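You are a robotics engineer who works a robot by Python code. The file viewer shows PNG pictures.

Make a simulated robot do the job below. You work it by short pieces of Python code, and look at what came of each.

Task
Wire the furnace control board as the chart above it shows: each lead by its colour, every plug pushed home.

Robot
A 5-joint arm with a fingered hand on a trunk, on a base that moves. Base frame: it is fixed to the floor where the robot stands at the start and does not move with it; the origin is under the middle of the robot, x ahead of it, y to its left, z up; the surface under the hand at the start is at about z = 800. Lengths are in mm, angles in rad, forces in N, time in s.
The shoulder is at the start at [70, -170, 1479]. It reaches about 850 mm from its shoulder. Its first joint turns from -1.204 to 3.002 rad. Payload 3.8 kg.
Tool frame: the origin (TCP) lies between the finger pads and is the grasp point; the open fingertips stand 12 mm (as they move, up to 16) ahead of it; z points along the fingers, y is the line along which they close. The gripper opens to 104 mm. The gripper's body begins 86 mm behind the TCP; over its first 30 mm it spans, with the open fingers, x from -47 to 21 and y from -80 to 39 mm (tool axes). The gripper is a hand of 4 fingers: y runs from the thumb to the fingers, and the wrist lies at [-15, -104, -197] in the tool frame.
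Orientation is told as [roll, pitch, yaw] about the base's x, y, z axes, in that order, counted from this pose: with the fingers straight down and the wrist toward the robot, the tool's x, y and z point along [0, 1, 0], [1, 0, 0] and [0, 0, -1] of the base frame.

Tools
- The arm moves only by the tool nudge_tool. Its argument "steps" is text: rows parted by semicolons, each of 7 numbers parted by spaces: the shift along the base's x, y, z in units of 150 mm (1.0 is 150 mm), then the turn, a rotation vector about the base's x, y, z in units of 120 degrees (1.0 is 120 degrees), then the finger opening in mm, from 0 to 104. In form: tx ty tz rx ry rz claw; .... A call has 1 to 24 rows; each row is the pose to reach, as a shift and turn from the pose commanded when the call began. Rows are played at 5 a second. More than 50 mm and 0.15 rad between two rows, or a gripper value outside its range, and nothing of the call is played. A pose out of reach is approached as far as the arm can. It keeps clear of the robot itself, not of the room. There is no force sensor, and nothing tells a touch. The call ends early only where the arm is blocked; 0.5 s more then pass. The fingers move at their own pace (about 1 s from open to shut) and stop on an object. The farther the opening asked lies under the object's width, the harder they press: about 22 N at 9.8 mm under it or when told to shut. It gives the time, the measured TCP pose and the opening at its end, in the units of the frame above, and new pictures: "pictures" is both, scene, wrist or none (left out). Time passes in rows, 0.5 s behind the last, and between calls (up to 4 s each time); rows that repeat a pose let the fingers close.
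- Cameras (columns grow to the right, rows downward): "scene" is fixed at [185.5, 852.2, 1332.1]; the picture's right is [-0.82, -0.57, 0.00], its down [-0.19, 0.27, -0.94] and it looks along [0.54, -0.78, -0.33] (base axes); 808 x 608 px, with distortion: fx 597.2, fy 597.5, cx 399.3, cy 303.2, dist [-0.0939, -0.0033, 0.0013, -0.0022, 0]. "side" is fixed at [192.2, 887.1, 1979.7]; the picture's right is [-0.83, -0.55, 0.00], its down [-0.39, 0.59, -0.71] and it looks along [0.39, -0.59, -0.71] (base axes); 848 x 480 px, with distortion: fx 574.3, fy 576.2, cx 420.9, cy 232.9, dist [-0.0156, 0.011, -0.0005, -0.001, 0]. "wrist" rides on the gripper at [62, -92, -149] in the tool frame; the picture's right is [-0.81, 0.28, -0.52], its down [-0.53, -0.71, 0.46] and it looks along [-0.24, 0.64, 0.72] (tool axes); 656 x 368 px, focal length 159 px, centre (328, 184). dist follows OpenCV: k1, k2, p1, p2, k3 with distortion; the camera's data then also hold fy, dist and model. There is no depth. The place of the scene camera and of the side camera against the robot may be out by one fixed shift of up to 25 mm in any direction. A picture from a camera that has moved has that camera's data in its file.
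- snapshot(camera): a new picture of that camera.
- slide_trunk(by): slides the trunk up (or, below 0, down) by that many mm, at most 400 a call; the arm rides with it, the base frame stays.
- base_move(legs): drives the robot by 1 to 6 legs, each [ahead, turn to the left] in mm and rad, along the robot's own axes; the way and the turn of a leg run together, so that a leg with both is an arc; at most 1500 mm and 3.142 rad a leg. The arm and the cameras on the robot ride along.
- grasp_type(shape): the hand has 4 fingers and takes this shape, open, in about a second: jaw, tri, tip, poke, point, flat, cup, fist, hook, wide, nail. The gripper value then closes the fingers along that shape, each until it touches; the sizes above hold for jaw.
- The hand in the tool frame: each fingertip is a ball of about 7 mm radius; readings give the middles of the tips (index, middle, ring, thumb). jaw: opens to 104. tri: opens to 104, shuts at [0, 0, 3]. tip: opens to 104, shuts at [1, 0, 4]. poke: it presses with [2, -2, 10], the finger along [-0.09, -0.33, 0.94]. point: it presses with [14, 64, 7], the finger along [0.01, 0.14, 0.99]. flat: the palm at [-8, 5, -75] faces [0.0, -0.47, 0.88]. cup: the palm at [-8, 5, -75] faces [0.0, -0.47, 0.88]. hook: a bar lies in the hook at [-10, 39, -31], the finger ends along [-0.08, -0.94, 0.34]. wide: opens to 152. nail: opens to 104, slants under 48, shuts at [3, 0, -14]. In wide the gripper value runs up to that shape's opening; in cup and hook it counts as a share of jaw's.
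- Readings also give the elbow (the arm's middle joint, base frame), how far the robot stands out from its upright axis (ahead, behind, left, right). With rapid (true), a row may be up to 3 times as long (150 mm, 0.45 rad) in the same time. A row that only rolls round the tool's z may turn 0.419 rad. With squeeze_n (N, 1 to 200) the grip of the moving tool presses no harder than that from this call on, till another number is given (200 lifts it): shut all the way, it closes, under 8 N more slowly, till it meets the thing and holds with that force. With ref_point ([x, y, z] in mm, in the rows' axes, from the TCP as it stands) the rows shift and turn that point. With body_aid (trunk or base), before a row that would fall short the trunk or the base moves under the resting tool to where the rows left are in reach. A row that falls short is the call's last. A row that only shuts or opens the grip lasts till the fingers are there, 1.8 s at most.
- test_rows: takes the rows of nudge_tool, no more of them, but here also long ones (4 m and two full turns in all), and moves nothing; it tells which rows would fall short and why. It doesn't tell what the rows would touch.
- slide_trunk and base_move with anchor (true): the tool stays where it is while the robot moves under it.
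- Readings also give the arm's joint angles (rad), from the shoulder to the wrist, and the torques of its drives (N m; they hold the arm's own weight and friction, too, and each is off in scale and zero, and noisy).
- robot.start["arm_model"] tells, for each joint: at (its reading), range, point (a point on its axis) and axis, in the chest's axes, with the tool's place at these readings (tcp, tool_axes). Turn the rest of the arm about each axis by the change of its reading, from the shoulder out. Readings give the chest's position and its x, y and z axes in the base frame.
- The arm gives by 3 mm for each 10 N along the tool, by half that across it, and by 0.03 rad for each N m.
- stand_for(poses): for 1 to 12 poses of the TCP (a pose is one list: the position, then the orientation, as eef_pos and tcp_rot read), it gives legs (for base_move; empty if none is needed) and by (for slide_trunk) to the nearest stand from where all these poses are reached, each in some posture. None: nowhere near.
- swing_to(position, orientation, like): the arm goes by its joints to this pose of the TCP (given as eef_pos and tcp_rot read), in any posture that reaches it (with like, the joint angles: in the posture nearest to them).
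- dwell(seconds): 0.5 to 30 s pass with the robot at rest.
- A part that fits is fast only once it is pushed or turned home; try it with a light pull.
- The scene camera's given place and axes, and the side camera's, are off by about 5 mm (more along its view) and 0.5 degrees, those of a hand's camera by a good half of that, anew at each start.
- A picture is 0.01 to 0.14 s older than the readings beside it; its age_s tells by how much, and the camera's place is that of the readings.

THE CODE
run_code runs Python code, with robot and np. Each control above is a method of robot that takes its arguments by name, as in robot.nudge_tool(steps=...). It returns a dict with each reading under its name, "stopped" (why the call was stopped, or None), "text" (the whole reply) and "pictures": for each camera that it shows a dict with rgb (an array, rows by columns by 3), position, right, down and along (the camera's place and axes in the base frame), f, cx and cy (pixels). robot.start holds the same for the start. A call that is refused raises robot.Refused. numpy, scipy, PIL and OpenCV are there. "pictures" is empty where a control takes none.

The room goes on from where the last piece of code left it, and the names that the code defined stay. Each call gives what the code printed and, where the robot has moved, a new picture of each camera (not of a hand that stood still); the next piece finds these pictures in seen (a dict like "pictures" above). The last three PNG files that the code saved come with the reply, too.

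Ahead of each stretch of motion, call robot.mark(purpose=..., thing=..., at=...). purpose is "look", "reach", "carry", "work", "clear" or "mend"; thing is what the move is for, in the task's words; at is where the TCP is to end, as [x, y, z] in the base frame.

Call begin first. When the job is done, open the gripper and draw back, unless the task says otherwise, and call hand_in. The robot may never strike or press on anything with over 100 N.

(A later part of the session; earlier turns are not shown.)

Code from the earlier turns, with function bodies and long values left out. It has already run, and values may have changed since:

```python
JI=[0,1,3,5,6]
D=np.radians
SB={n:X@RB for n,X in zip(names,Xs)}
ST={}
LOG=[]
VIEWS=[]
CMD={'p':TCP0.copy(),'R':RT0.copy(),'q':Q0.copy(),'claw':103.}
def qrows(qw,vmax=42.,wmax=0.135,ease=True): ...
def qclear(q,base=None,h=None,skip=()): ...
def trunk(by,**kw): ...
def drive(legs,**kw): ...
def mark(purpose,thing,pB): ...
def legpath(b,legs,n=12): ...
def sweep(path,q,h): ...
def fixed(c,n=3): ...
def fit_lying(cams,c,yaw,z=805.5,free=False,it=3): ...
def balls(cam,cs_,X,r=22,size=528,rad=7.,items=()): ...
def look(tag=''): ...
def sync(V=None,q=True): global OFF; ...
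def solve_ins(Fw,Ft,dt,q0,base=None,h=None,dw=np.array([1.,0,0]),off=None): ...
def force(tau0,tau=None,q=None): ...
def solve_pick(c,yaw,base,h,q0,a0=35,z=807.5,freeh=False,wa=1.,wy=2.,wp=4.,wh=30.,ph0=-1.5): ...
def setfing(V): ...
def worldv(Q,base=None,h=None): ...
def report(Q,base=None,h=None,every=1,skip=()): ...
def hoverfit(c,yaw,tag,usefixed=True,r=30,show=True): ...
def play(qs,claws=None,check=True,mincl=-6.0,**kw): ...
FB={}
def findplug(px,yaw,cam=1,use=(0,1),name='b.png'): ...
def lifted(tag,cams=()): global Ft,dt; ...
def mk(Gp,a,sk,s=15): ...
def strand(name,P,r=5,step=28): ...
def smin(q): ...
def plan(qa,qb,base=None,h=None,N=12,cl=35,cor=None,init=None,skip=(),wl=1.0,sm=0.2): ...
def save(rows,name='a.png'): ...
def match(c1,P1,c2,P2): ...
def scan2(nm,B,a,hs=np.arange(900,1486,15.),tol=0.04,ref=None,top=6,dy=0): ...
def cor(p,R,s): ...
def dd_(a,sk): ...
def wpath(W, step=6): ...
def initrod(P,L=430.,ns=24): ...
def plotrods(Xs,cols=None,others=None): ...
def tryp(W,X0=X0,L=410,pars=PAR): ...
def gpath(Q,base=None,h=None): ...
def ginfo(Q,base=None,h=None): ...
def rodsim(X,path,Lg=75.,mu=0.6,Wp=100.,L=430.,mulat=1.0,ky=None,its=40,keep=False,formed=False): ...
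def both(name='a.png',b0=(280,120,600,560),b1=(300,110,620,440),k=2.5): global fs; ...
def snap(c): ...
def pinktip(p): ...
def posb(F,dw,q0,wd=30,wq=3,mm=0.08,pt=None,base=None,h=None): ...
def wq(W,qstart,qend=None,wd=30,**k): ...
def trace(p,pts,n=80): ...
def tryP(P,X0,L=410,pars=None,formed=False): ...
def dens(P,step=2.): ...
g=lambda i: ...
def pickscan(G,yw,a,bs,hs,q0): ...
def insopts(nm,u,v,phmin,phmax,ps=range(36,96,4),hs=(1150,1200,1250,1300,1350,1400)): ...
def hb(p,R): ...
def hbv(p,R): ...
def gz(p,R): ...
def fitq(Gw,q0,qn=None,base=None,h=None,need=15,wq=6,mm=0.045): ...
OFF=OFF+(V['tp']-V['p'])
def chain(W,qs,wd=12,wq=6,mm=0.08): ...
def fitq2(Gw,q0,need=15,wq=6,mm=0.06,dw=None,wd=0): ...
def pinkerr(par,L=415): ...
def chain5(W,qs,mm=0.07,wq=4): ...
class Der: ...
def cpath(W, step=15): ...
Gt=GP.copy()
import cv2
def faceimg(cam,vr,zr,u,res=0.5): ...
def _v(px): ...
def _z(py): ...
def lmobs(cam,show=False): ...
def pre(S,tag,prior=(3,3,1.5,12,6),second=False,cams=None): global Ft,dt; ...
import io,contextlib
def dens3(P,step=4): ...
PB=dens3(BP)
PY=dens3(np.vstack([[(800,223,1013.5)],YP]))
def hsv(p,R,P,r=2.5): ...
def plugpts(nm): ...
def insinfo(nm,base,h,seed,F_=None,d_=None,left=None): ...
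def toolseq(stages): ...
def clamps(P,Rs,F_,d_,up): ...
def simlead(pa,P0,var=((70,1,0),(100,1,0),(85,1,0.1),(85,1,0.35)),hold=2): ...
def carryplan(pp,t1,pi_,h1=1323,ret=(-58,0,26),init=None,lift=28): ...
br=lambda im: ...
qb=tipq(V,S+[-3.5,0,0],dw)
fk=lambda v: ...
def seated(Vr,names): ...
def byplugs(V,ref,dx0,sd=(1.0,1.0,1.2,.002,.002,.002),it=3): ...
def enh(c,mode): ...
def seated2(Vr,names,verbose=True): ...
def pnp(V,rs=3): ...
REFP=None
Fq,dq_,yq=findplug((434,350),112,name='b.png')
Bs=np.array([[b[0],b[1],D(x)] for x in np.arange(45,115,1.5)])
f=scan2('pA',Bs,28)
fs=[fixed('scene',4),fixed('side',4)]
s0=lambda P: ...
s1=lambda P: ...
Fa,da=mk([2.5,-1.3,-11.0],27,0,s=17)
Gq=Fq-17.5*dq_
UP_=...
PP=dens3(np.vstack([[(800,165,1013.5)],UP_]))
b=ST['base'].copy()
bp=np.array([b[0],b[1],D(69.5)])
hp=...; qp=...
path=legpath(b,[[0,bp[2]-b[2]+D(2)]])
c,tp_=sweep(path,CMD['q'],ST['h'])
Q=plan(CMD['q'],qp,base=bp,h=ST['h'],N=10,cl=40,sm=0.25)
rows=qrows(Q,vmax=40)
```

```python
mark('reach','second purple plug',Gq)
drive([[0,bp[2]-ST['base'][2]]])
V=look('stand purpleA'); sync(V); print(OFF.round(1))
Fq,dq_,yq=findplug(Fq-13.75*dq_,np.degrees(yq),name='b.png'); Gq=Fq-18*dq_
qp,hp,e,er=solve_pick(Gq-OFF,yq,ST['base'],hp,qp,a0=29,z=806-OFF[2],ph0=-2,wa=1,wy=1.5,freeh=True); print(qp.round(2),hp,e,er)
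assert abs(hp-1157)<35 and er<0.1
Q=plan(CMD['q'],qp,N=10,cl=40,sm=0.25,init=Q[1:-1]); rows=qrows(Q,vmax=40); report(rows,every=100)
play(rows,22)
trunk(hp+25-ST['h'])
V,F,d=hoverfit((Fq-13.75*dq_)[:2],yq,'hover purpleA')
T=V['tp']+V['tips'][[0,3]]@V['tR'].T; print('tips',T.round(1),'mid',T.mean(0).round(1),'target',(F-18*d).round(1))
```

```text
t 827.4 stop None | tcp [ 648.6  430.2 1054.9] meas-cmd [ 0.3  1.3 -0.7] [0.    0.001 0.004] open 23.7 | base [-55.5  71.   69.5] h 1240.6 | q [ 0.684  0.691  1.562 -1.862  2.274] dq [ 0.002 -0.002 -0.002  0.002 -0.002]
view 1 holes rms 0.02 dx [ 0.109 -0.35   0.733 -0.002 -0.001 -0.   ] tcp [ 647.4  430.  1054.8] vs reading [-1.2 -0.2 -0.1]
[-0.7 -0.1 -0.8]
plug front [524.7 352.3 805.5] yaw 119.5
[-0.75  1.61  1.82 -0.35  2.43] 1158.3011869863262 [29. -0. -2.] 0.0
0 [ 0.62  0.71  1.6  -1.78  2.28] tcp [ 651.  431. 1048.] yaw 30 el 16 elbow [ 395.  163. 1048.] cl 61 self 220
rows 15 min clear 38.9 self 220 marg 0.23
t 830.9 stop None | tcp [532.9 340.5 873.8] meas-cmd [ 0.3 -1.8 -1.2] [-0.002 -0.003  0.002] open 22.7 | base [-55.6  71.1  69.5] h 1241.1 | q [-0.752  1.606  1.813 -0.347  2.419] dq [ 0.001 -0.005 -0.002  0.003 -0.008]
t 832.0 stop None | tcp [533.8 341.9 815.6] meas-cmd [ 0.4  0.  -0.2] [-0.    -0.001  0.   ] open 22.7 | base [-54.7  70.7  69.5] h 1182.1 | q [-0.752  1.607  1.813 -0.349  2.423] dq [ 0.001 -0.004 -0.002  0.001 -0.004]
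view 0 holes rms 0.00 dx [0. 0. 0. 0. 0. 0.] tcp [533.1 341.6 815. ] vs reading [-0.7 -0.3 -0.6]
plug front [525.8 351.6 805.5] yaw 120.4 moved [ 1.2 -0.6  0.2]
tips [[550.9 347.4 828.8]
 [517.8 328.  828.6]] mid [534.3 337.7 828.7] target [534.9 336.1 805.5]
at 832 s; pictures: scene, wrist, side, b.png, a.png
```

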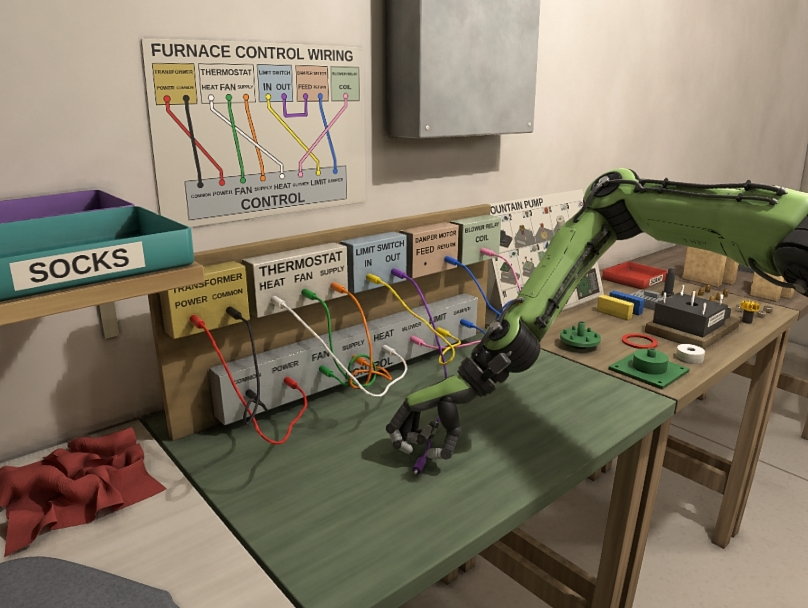

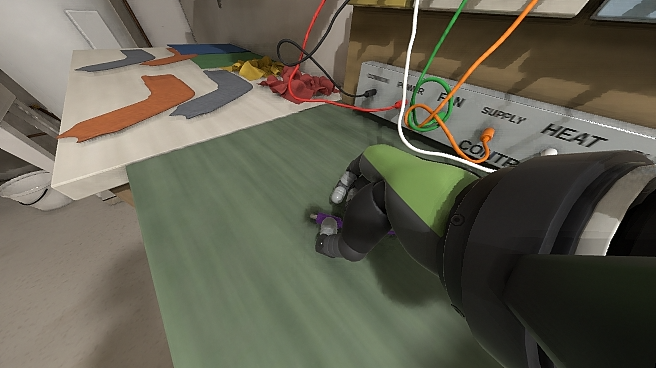

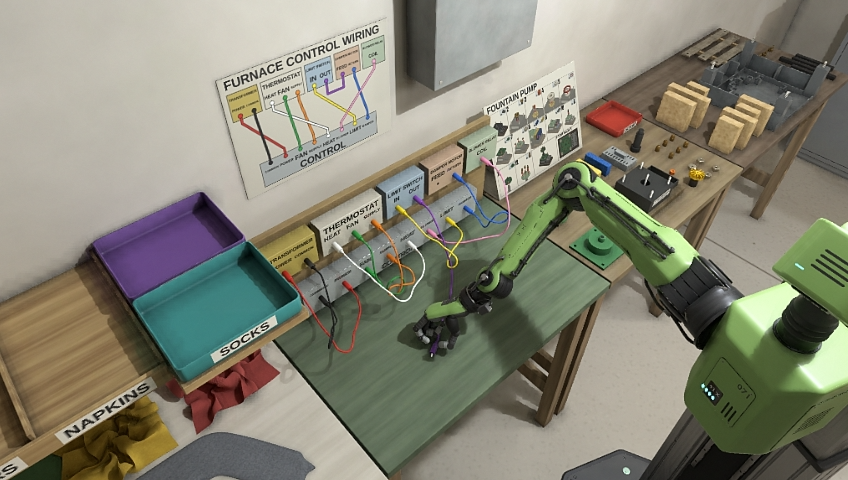

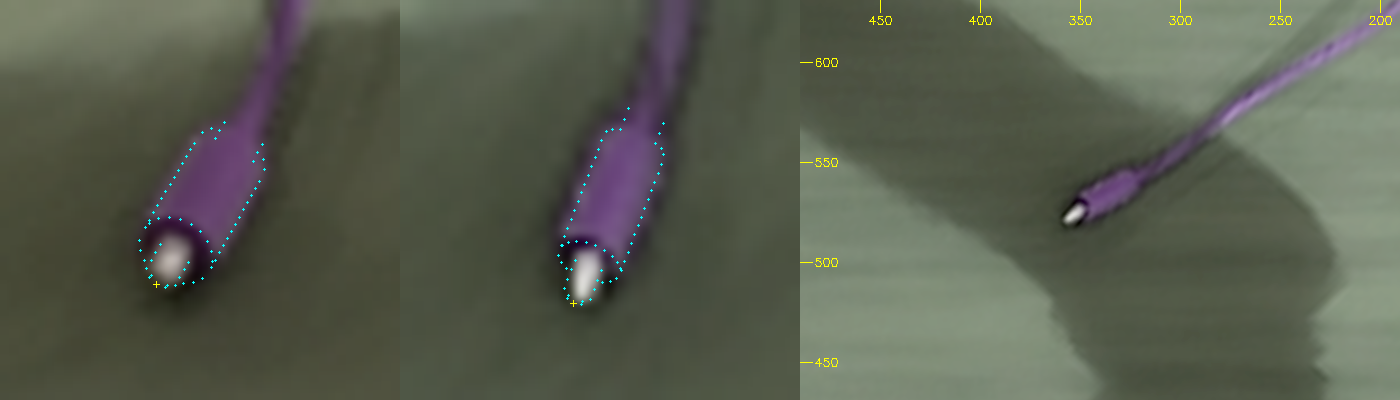

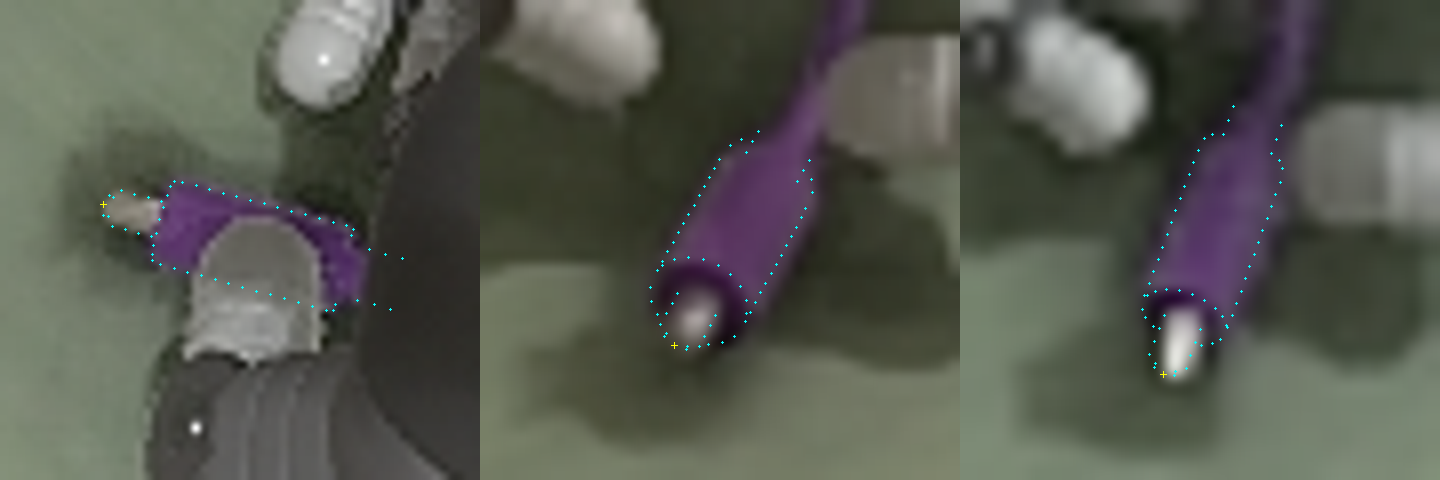

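```python
sync(V); trunk(-22.0)
V2=look('purpleA down'); T=V2['tp']+V2['tips'][[0,3]]@V2['tR'].T; print('tips z',T[:,2].round(1),V2['tips'][[0,3]].tolist())
assert T[:,2].max()<810 and T[:,2].mean()<809
sync(V2,q=False); qb=CMD['q'].copy()
play([qb]*3,0,squeeze_n=5); print('tips',ST['tips'][[0,3]].tolist())
AP=29; V2=look('purpleA closed'); setfing(V2); T=V2['tp']+V2['tips'][[0,3]]@V2['tR'].T; fs=[fixed('scene',3),fixed('side',3)]; print(T.round(1))
save([[br(balls(c,T,T.mean(0),r=r_,size=480,items=[(F,d)])) for c,r_ in zip([V2['cam']]+fs,(30,26,16))]])
```

```text
t 833.0 stop None | tcp [533.  341.4 794.8] meas-cmd [-0.1 -0.2 -0.6] [-0.001  0.002  0.003] open 22.8 | base [-56.   71.   69.5] h 1161.7 | q [-0.752  1.609  1.813 -0.349  2.424] dq [0.    0.002 0.    0.    0.001]
view 0 holes rms 0.00 dx [0. 0. 0. 0. 0. 0.] tcp [531.3 341.5 794.8] vs reading [-1.7  0.2  0. ]
tips z [808.6 810.7] [[3.1, 18.8, -13.3], [4.0, -17.9, -16.7]]
Traceback (most recent call last):
  File "code520", line 3, in <module>
    assert T[:,2].max()<810 and T[:,2].mean()<809
           ^^^^^^^^^^^^^^^^^^^^^^^^^^^^^^^^^^^^^^
AssertionError
at 833 s; pictures: scene, wrist, side
```

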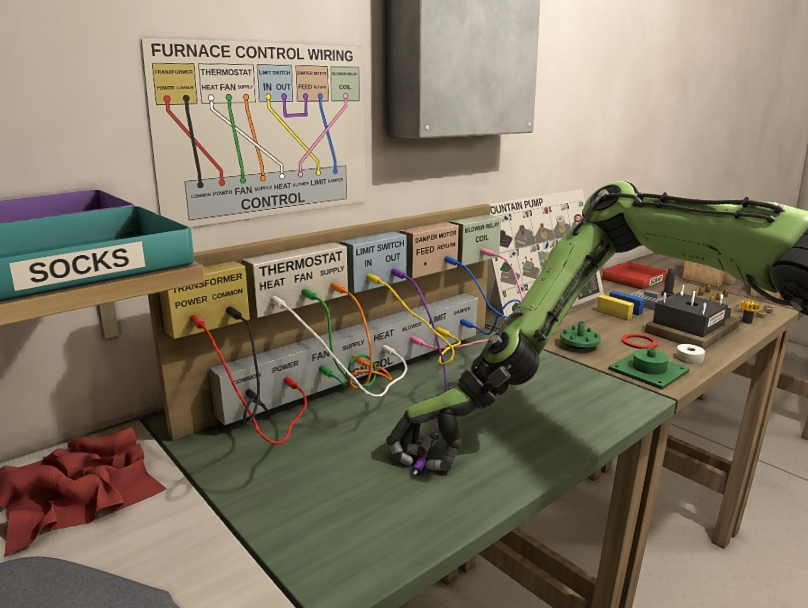

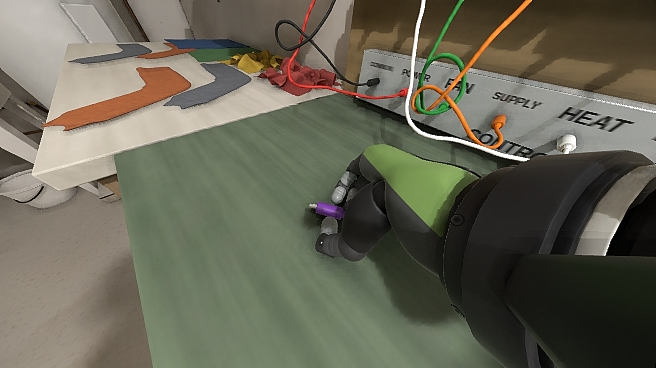

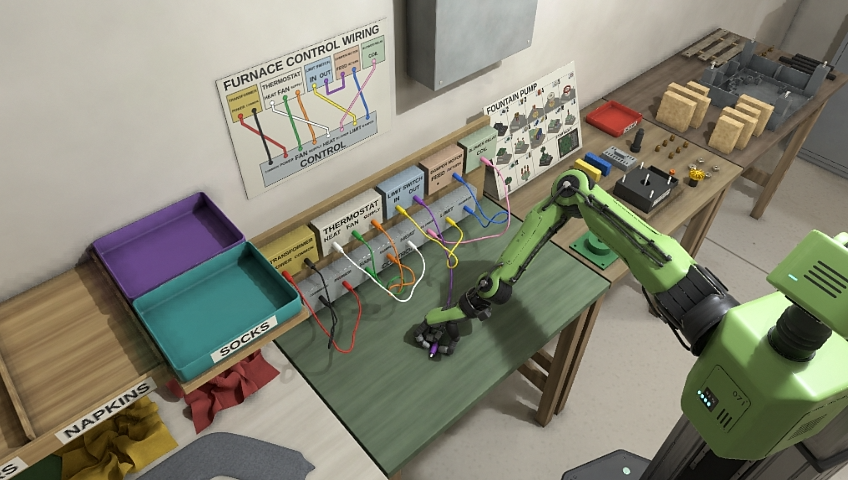

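```python
setfing(V2); fs=[fixed('scene',5),fixed('side',3)]; print(T.round(1),V['tips'][[0,3]].tolist())
print([np.array(L['joint torques'])[JI].tolist() for L in LOG[-3:]]); print(force(np.array(LOG[-2]['joint torques'])[JI]))
Fw_,dw_=fit_lying([V2['cam']],F-13.75*d,yq); print('wrist only',Fw_.round(1),np.degrees(np.arctan2(dw_[1],dw_[0])).round(1))
save([[br(balls(c,T,T.mean(0),r=r_,size=560,items=[(Fq,dq_)])) for c,r_ in zip([V2['cam']]+fs,(36,32,20))]])
```

```text
[[549.1 347.3 808.6]
 [517.5 328.4 810.7]] [[3.1, 18.8, -13.3], [3.1, -19.5, -14.6]]
[[4.19, 13.28, -0.09, -0.05, 0.04], [4.89, 13.3, 0.29, -0.08, 0.07], [3.81, 12.88, 0.02, 0.11, -0.01]]
[  2.6  11.2 -13.7]
wrist only [524.6 352.5 805.5] 120.0
at 833 s; pictures: a.png
```

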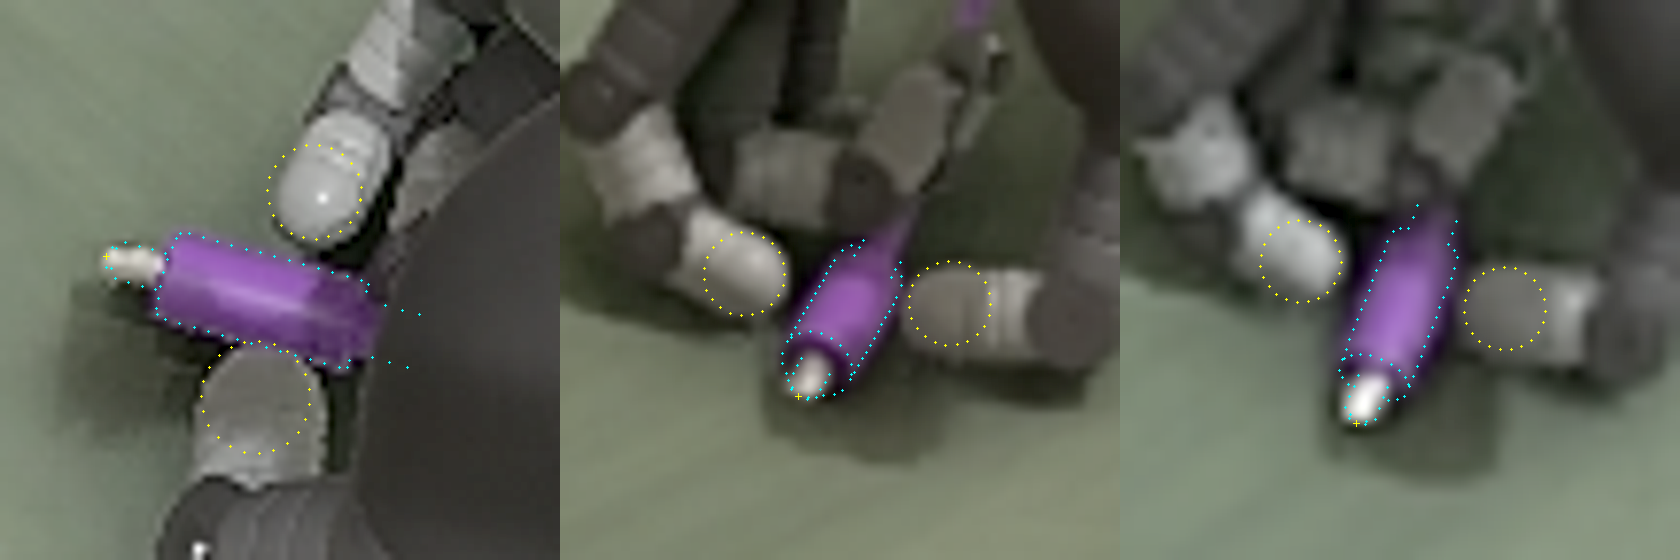

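```python
sync(V2,q=False); qb=CMD['q'].copy()
play([qb]*3,0,squeeze_n=5); print('tips',ST['tips'][[0,3]].tolist())
AP=29; V2=look('purpleA closed'); setfing(V2); T=V2['tp']+V2['tips'][[0,3]]@V2['tR'].T; fs=[fixed('scene',3),fixed('side',3)]; print(T.round(1))
save([[br(balls(c,T,T.mean(0),r=r_,size=480,items=[(Fq,dq_)])) for c,r_ in zip([V2['cam']]+fs,(30,26,16))]])
```

```text
t 834.7 stop None | tcp [533.1 341.1 794.5] meas-cmd [-0.  -0.6 -0.9] [-0.003  0.002  0.003] open 7.9 | base [-56.   71.   69.5] h 1161.7 | q [-0.754  1.611  1.813 -0.347  2.424] dq [-0.002  0.004  0.     0.002  0.001]
tips [[4.8, 10.0, -14.0], [2.4, -12.9, -14.9]]
view 0 holes rms 0.00 dx [0. 0. 0. 0. 0. 0.] tcp [531.4 341.4 794.6] vs reading [-1.7  0.3  0.1]
[[540.9 343.9 809.5]
 [522.3 330.4 808.3]]
at 835 s; pictures: scene, wrist, side, a.png
```

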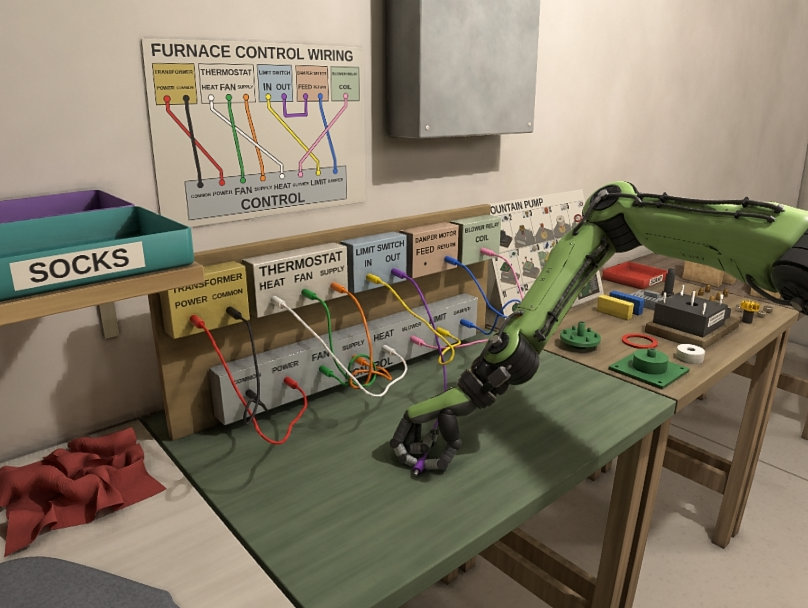

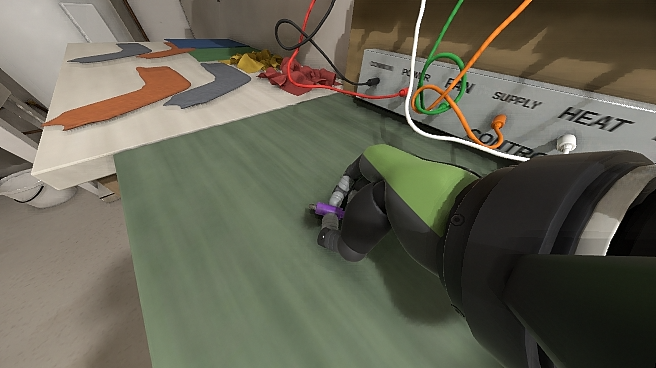

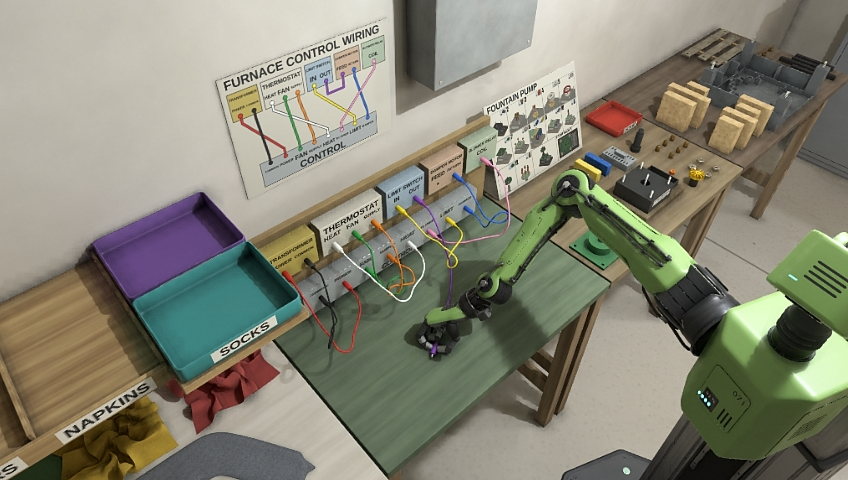

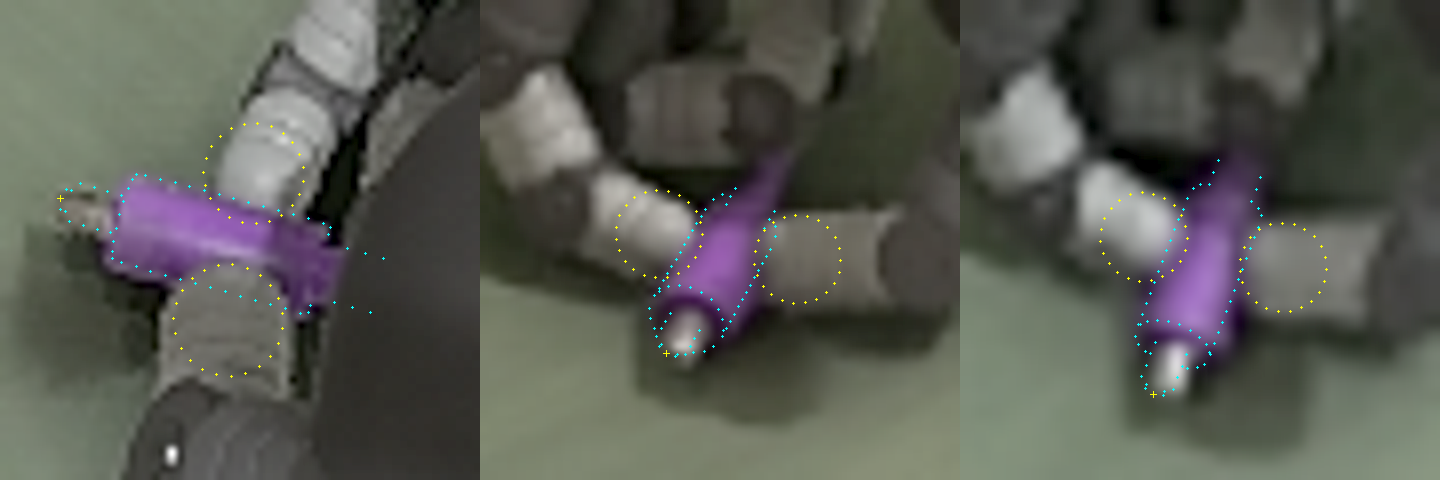

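```python
Ft,dt=mk([4.5,-1.3,-12.0],29,2,s=15); S=SB['D_FEED']
G0_,d0_=gpath([qb])[0]
q1_=posb(G0_+[0,-1,5],d0_,qb,wd=30,wq=14); q2_=posb(G0_+[0,-3,11],d0_,q1_,wd=30,wq=14); ginfo([qb,q1_,q2_])
mark('carry','second purple plug to FEED',S-[50,0,9])
play([q1_,q2_],squeeze_n=12)
trunk(1275-ST['h'])
V=lifted('purpleA lifted',cams=(0,1))
```

```text
[-0.75  1.61  1.81 -0.35  2.42] [533. 336. 809.] yaw 118 el 0 ((5.2, 15, 'table'), 308) smin 0.28
[-0.73  1.59  1.86 -0.46  2.39] [533. 337. 813.] yaw 115 el -2 ((7.4, 5, 'table'), 302) smin 0.24
[-0.72  1.57  1.93 -0.61  2.35] [533. 335. 819.] yaw 112 el -4 ((11.3, 5, 'table'), 292) smin 0.19
t 835.7 stop None | tcp [536.8 340.  801.7] meas-cmd [ 0.8 -0.2 -2.9] [0.    0.    0.005] open 6.4 | base [-55.5  71.3  69.5] h 1161.7 | q [-0.71   1.566  1.923 -0.607  2.334] dq [ 0.007 -0.009 -0.004  0.008 -0.013]
t 837.6 stop None | tcp [537.4 339.1 916.3] meas-cmd [ 0.3 -0.8 -1.6] [0.003 0.002 0.005] open 6.4 | base [-54.3  71.1  69.5] h 1275.1 | q [-0.716  1.571  1.923 -0.607  2.34 ] dq [ 0.001 -0.004 -0.004  0.008 -0.007]
view 0 holes rms 0.00 dx [0. 0. 0. 0. 0. 0.] tcp [536.8 339.2 916.6] vs reading [-0.7  0.1  0.3]
in hand: moved [ 0.8  1.1 -2.3  2.4 -1.3] sd [0.2 0.5 0.3 1.6 0.9] | s=-15 pt [  4.7  -3.5 -13.7] tilt 31.4 skew -1.3
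pinch at s=-16.7, plug axis -0.5 mm beyond the tips
at 838 s; pictures: scene, wrist, side, a.png
```

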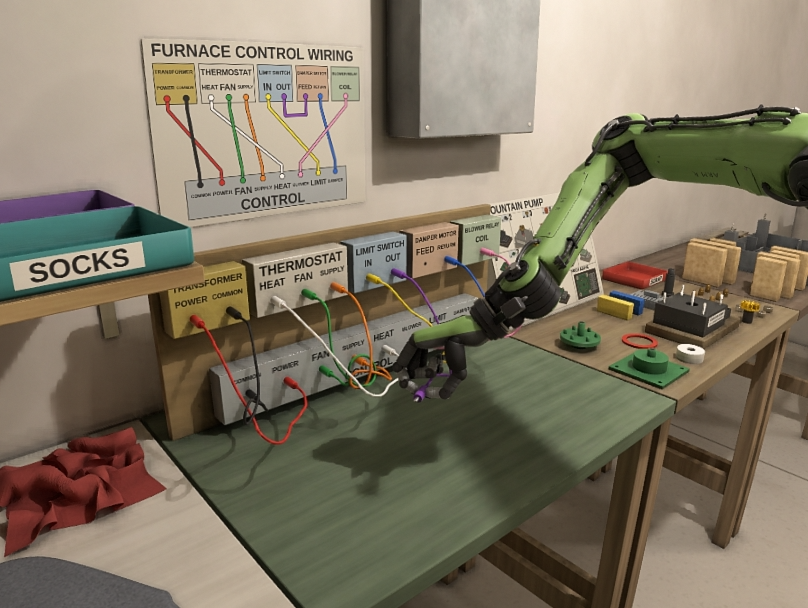

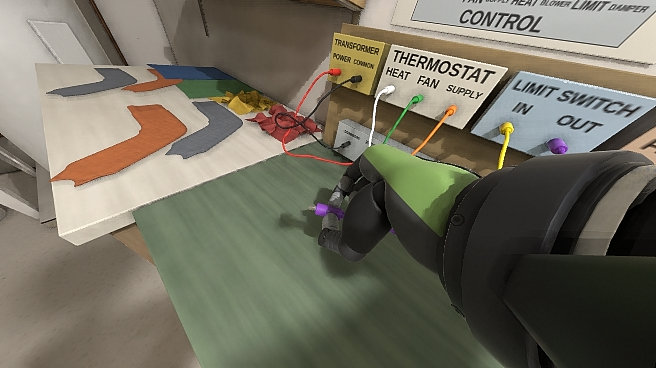

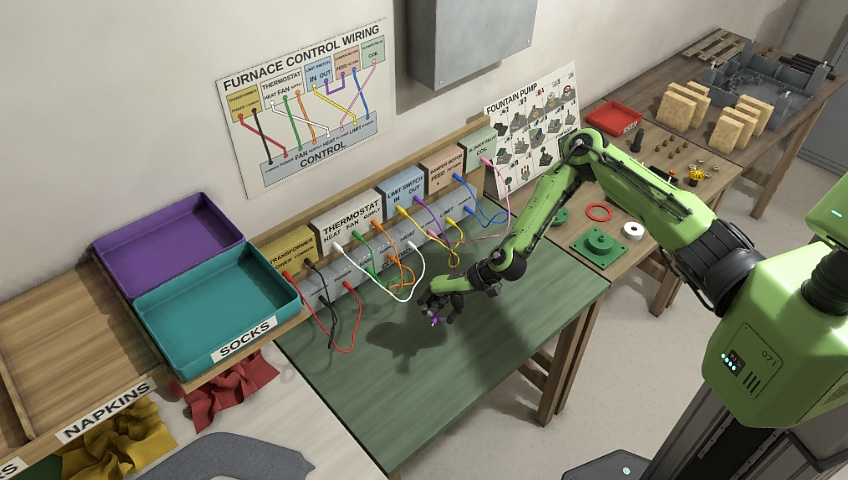

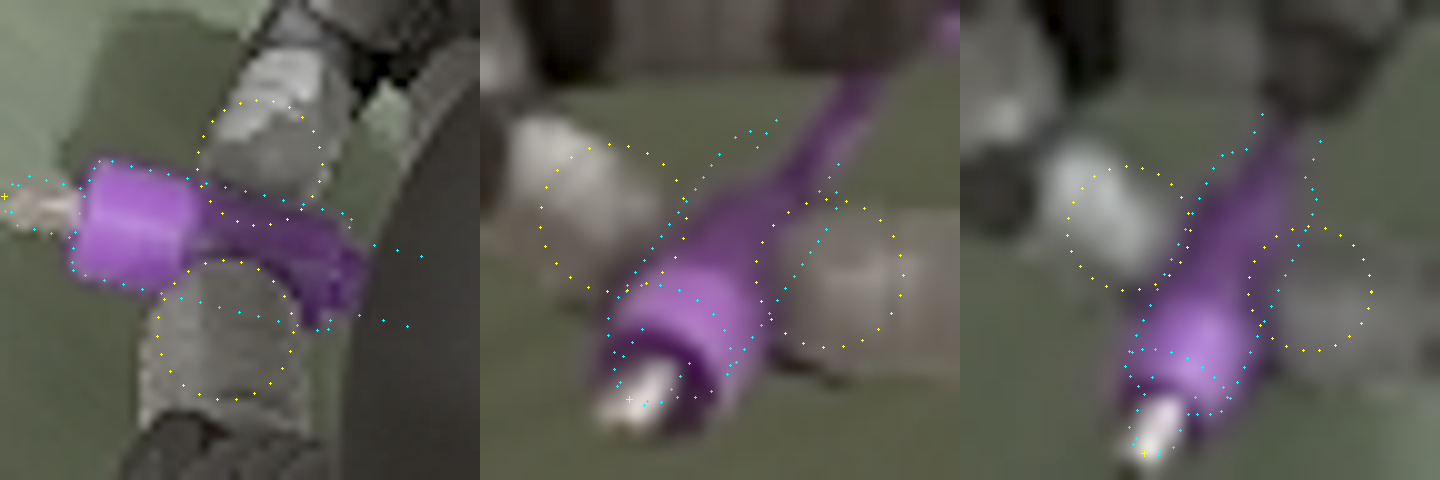

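```python
Ft,dt=mk([3.8,-1.5,-10.8],29,0,s=15); sync(V); q0=CMD['q'].copy()
qi,ph,er=solve_ins(S+[-30,0,3],Ft,dt,np.array([0.3,1.15,1.14,-1.9,2.19])); qe,phe,_=solve_ins(S+[4,0,0],Ft,dt,qi); print(qi.round(2),ph,er,qe.round(2),phe)
Wp=np.array([gpath([q0])[0][0],(548,270,945),(572,190,975),(620,120,1010),(690,88,1026),gpath([qi])[0][0]]); Wd=dens3(Wp,5)
def cor(p,R,s):
    G=p+OFF+R@Gt; return np.linalg.norm(G[1:-1,None]-Wd,axis=-1).min(1)/6
Q=plan(q0,qi,N=10,cl=35,sm=0.24,cor=cor); rows=qrows(Q,vmax=36); report(rows,every=100); ginfo(rows[::2])
p,R,*_=worldv(rows); print('blue',hsv(p+OFF,R,PB)[0].round()); print('yellow',hsv(p+OFF,R,PY)[0].round()); print('purple',hsv(p+OFF,R,PP[:45])[0].round())
```

```text
[ 0.28  1.1   1.12 -1.9   2.27] -16.4 0.0 [ 0.43  1.09  0.92 -1.73  2.23] -9.2
0 [-0.66  1.48  1.94 -0.65  2.3 ] tcp [537. 339. 917.] yaw 112 el -3 elbow [ 447.  -37. 1232.] cl 69 self 288
rows 24 min clear 19.6 self 237 marg 0.06
[-0.66  1.48  1.94 -0.65  2.3 ] [536. 333. 931.] yaw 112 el -2 ((68.6, 10, 'orange#6'), 288) smin 0.18
[-0.47  1.18  1.99 -0.89  2.11] [534. 334. 928.] yaw 100 el 2 ((70.8, 10, 'orange#6'), 261) smin 0.18
[-0.38  1.09  2.05 -1.2   1.95] [542. 313. 932.] yaw 91 el -6 ((73.4, 0, 'orange#6'), 244) smin 0.20
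[-0.38  1.1   2.1  -1.48  1.83] [550. 269. 939.] yaw 82 el -18 ((83.7, 0, 'orange#7'), 237) smin 0.23
[-0.42  1.18  2.11 -1.69  1.76] [568. 221. 957.] yaw 74 el -30 ((74.4, 10, 'yellow#10'), 241) smin 0.26
[-0.47  1.27  2.06 -1.85  1.72] [595. 170. 977.] yaw 60 el -39 ((59.0, 0, 'yellow#9'), 256) smin 0.30
[-0.49  1.34  1.93 -1.95  1.72] [ 635.  124. 1004.] yaw 42 el -40 ((66.3, 0, 'purple#3'), 283) smin 0.37
[-0.41  1.34  1.72 -1.95  1.8 ] [ 683.   92. 1026.] yaw 30 el -32 ((69.3, 5, 'purple#4'), 303) smin 0.43
[-0.26  1.28  1.57 -1.91  1.91] [ 710.   84. 1027.] yaw 25 el -22 ((51.0, 0, 'blue#0'), 297) smin 0.45
[-0.1   1.22  1.44 -1.9   2.01] [ 728.   84. 1026.] yaw 20 el -13 ((40.5, 0, 'blue#0'), 291) smin 0.47
[ 0.07  1.16  1.31 -1.89  2.12] [ 743.   85. 1028.] yaw 12 el -5 ((33.2, 0, 'D_RETURN'), 284) smin 0.47
[ 0.24  1.11  1.15 -1.9   2.24] [ 753.   83. 1022.] yaw 3 el -1 ((21.9, 0, 'D_RETURN'), 277) smin 0.47
blue [257. 264. 265. 262. 253. 243. 230. 211. 192. 172. 153. 134. 111.  91.  81.  70.  62.  55.  50.  46.  41.  36.  30.  27.]
yellow [131. 130. 131. 131. 127. 117. 103.  93.  83.  69.  65.  76.  75.  77.  86.  87.  88.  87.  88.  88.  87.  87.  84.  83.]
purple [158. 155. 157. 157. 152. 142. 130. 121. 110.  96.  84.  78.  77.  79.  80.  70.  62.  54.  48.  42.  38.  36.  35.  35.]
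at 838 s; pictures: none, as the robot has not moved
```

```python
def cor(p,R,s):
    G=p+OFF+R@Gt; el=np.degrees(np.arcsin((R@dt)[:,2]))
    return np.r_[np.maximum(np.linalg.norm(G[1:-1,None]-Wd,axis=-1).min(1)-12,0)/7,(el[1:-1]-3)/6]
Q=plan(q0,qi,N=10,cl=35,sm=0.24,cor=cor); rows=qrows(Q,vmax=36); report(rows,every=100); ginfo(rows[::2])
p,R,*_=worldv(rows); print('blue',hsv(p+OFF,R,PB)[0].round()); print('yellow',hsv(p+OFF,R,PY)[0].round()); print('purple',hsv(p+OFF,R,PP[:45])[0].round()); print('roll',np.degrees(np.arcsin(-R[:,2,1])).round())
```

```text
0 [-0.68  1.5   1.93 -0.62  2.34] tcp [535. 338. 915.] yaw 111 el -2 elbow [ 449.  -34. 1238.] cl 69 self 289
rows 20 min clear 19.6 self 237 marg 0.06
[-0.68  1.5   1.93 -0.62  2.34] [534. 332. 929.] yaw 112 el -1 ((68.8, 10, 'orange#6'), 289) smin 0.19
[-0.57  1.27  1.96 -0.75  2.35] [531. 329. 921.] yaw 99 el 8 ((70.0, 10, 'orange#6'), 272) smin 0.18
[-0.45  1.09  1.99 -0.97  2.36] [533. 326. 916.] yaw 85 el 12 ((71.9, 1, 'orange#6'), 253) smin 0.21
[-0.38  1.03  2.04 -1.28  2.38] [544. 301. 923.] yaw 71 el 9 ((76.0, 0, 'orange#6'), 239) smin 0.24
[-0.37  1.06  2.08 -1.58  2.41] [562. 254. 939.] yaw 59 el 4 ((73.0, 10, 'yellow#12'), 238) smin 0.28
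[-0.38  1.14  2.05 -1.81  2.42] [588. 202. 963.] yaw 48 el -0 ((52.8, 0, 'yellow#11'), 248) smin 0.32
[-0.38  1.2   1.92 -1.93  2.42] [630. 154. 987.] yaw 37 el -1 ((52.3, 5, 'yellow#12'), 273) smin 0.38
[-0.3   1.23  1.71 -1.95  2.4 ] [ 681.  114. 1010.] yaw 27 el 1 ((39.3, 5, 'purple#4'), 292) smin 0.44
[-0.07  1.2   1.44 -1.94  2.34] [ 729.   85. 1032.] yaw 13 el 4 ((35.9, 5, 'purple#1'), 289) smin 0.48
[ 0.21  1.12  1.18 -1.9   2.28] [ 752.   81. 1026.] yaw 2 el 1 ((23.9, 0, 'D_RETURN'), 278) smin 0.47
blue [255. 255. 257. 255. 252. 245. 234. 221. 205. 185. 160. 134. 111.  91.  76.  64.  52.  43.  32.  27.]
yellow [130. 124. 121. 120. 118. 115. 111. 102.  82.  68.  59.  59.  58.  48.  55.  73.  88.  91.  87.  83.]
purple [156. 149. 145. 144. 143. 142. 137. 126. 109.  98.  87.  77.  73.  67.  50.  43.  42.  41.  38.  35.]
roll [ -8.  -6.  -5.  -3.  -1.  -1.  -2.  -5.  -9. -14. -19. -24. -29. -32. -34. -33. -30. -24. -19. -16.]
at 838 s; pictures: none, as the robot has not moved
```

```python
play(rows,squeeze_n=13)
PRECAMS=(0,1)
V=pre(S,'pre D_FEED',prior=(2,1.0,0.7,8,5),second=True); print(list(V['obs']),CMD['q'].round(2),ST['q'].round(2))
```

```text
t 842.2 stop None | tcp [ 760.    77.4 1004.8] meas-cmd [ 0.3 -0.8 -1.8] [ 0.001 -0.002 -0.005] open 6.1 | base [-54.5  70.8  69.5] h 1275.1 | q [ 0.278  1.103  1.11  -1.894  2.271] dq [ 0.003  0.001 -0.006  0.003  0.002]
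view 1 holes rms 0.01 dx [-0.203  0.12  -0.229  0.     0.    -0.   ] tcp [ 759.8   77.6 1005.4] vs reading [-0.2  0.2  0.6]
in hand: moved [0.7 2.5 0.6 2.3 3.4] sd [0.2 0.6 0.4 2.  1.2] | s=-15 pt [ 3.2 -0.9 -8.3] tilt 31.3 skew 3.4
pinch at s=-18.3, plug axis 4.8 mm beyond the tips
pin tip - hole [-19.01  -3.32  -0.41] dir [ 0.997 -0.071 -0.022] tips [[3.6, 8.8, -13.3], [2.4, -12.9, -14.9]] torque [ 5.31 19.14  2.25 -0.05  0.11]
['D_FEED'] [ 0.28  1.1   1.12 -1.9   2.27] [ 0.28  1.1   1.11 -1.89  2.27]
at 843 s; pictures: scene, wrist, side, a.png
```

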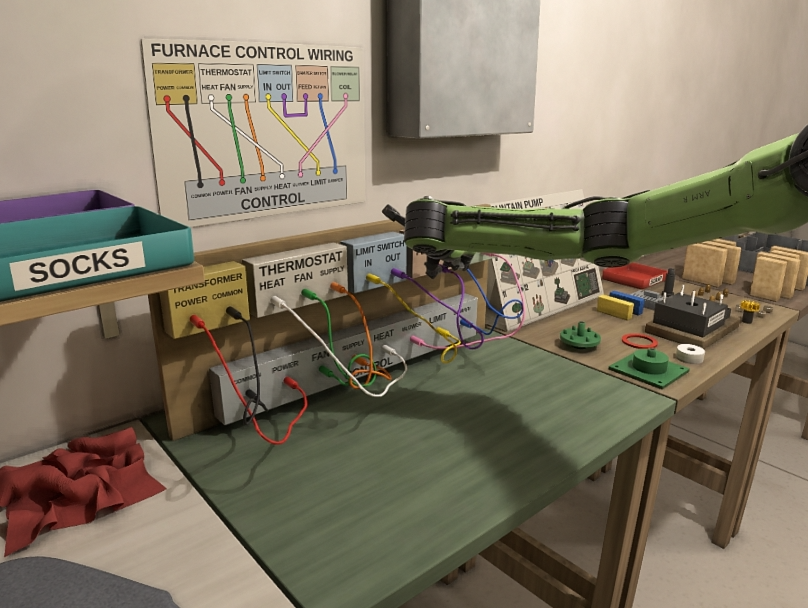

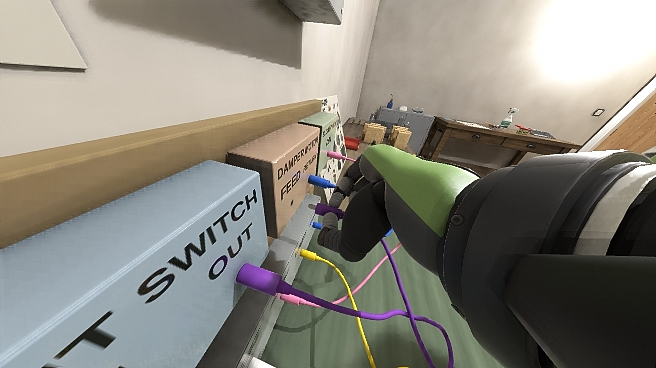

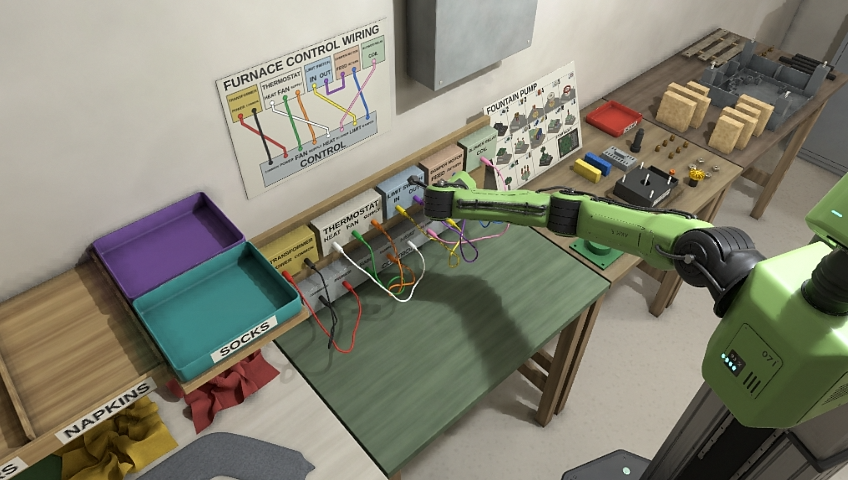

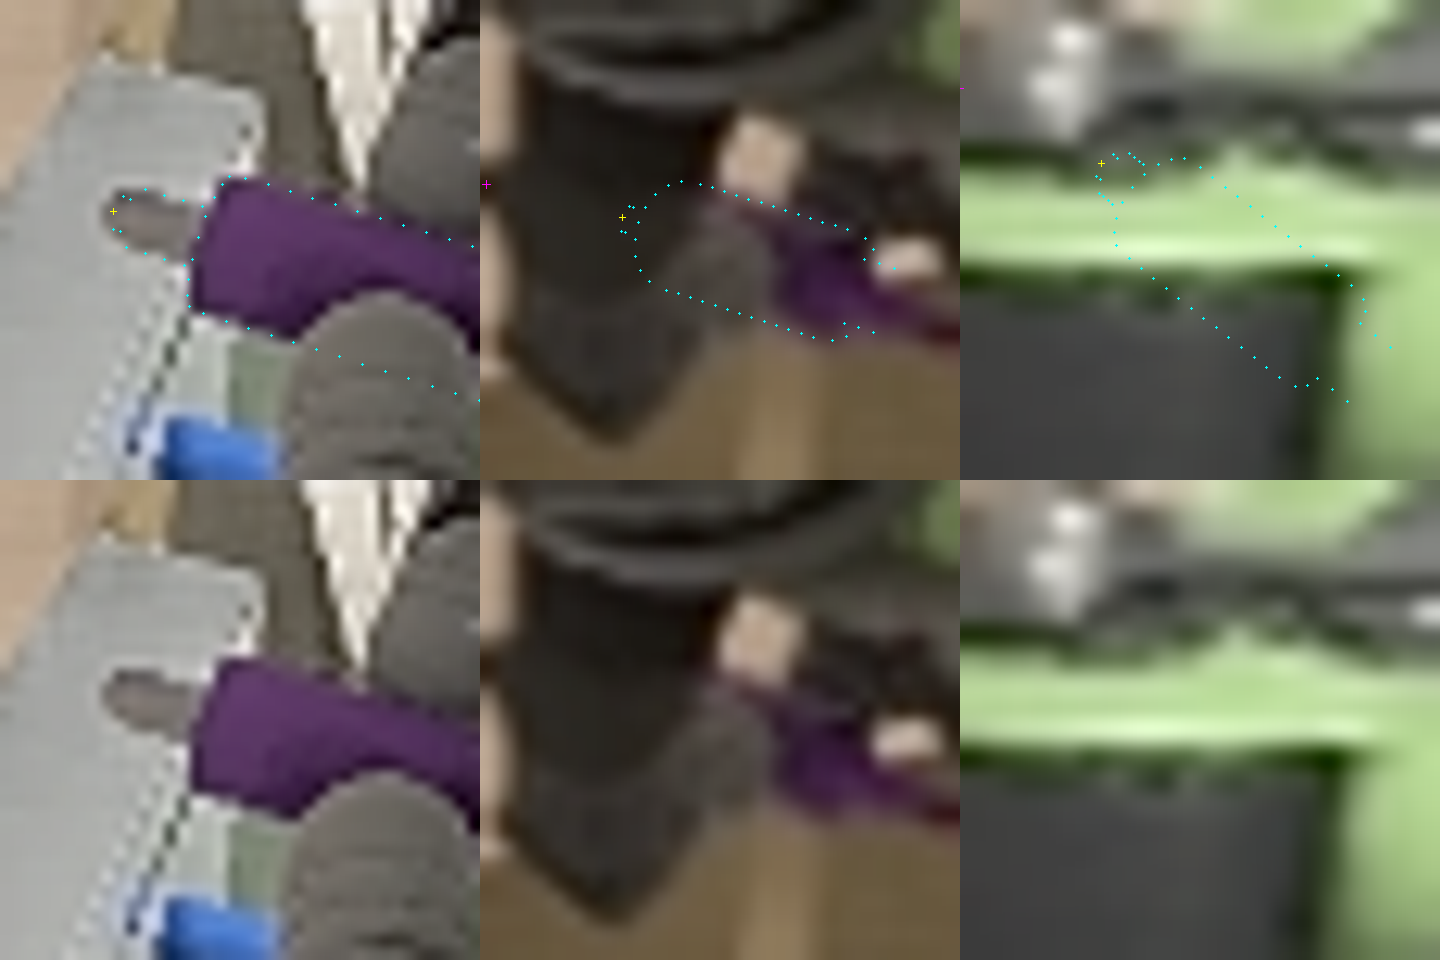

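```python
cand=[]
for i,v in enumerate(VIEWS):
    if 'cam' in v and len(v['obs'])>=3 and 'L_OUT' in v['obs'] and 'D_FEED' in v['obs']:
        r_=v['cam']['position']-np.array([802.7,140,1045]); cand.append((np.linalg.norm(r_)**2/abs(r_[0]),i))
cand.sort(); print([(round(a),i,VIEWS[i]['tag'],len(VIEWS[i]['obs'])) for a,i in cand[:6]])
save([[cv2.resize(faceimg(VIEWS[i]['cam'],(270,-10),(1090,1000),802.7).astype(np.uint8),None,fx=2,fy=2)] for i in [c[1] for c in cand[:4]]+[len(VIEWS)-1]])
```

```text
[(171, 178, 'released C_BLOWER', 5), (274, 108, 'released C_HEAT', 6), (286, 144, 'stand purple', 5), (305, 125, 'released C_SUPPLY', 5), (335, 179, 'stand yellow', 5), (337, 91, 'mid green2', 6)]
at 843 s; pictures: a.png
```

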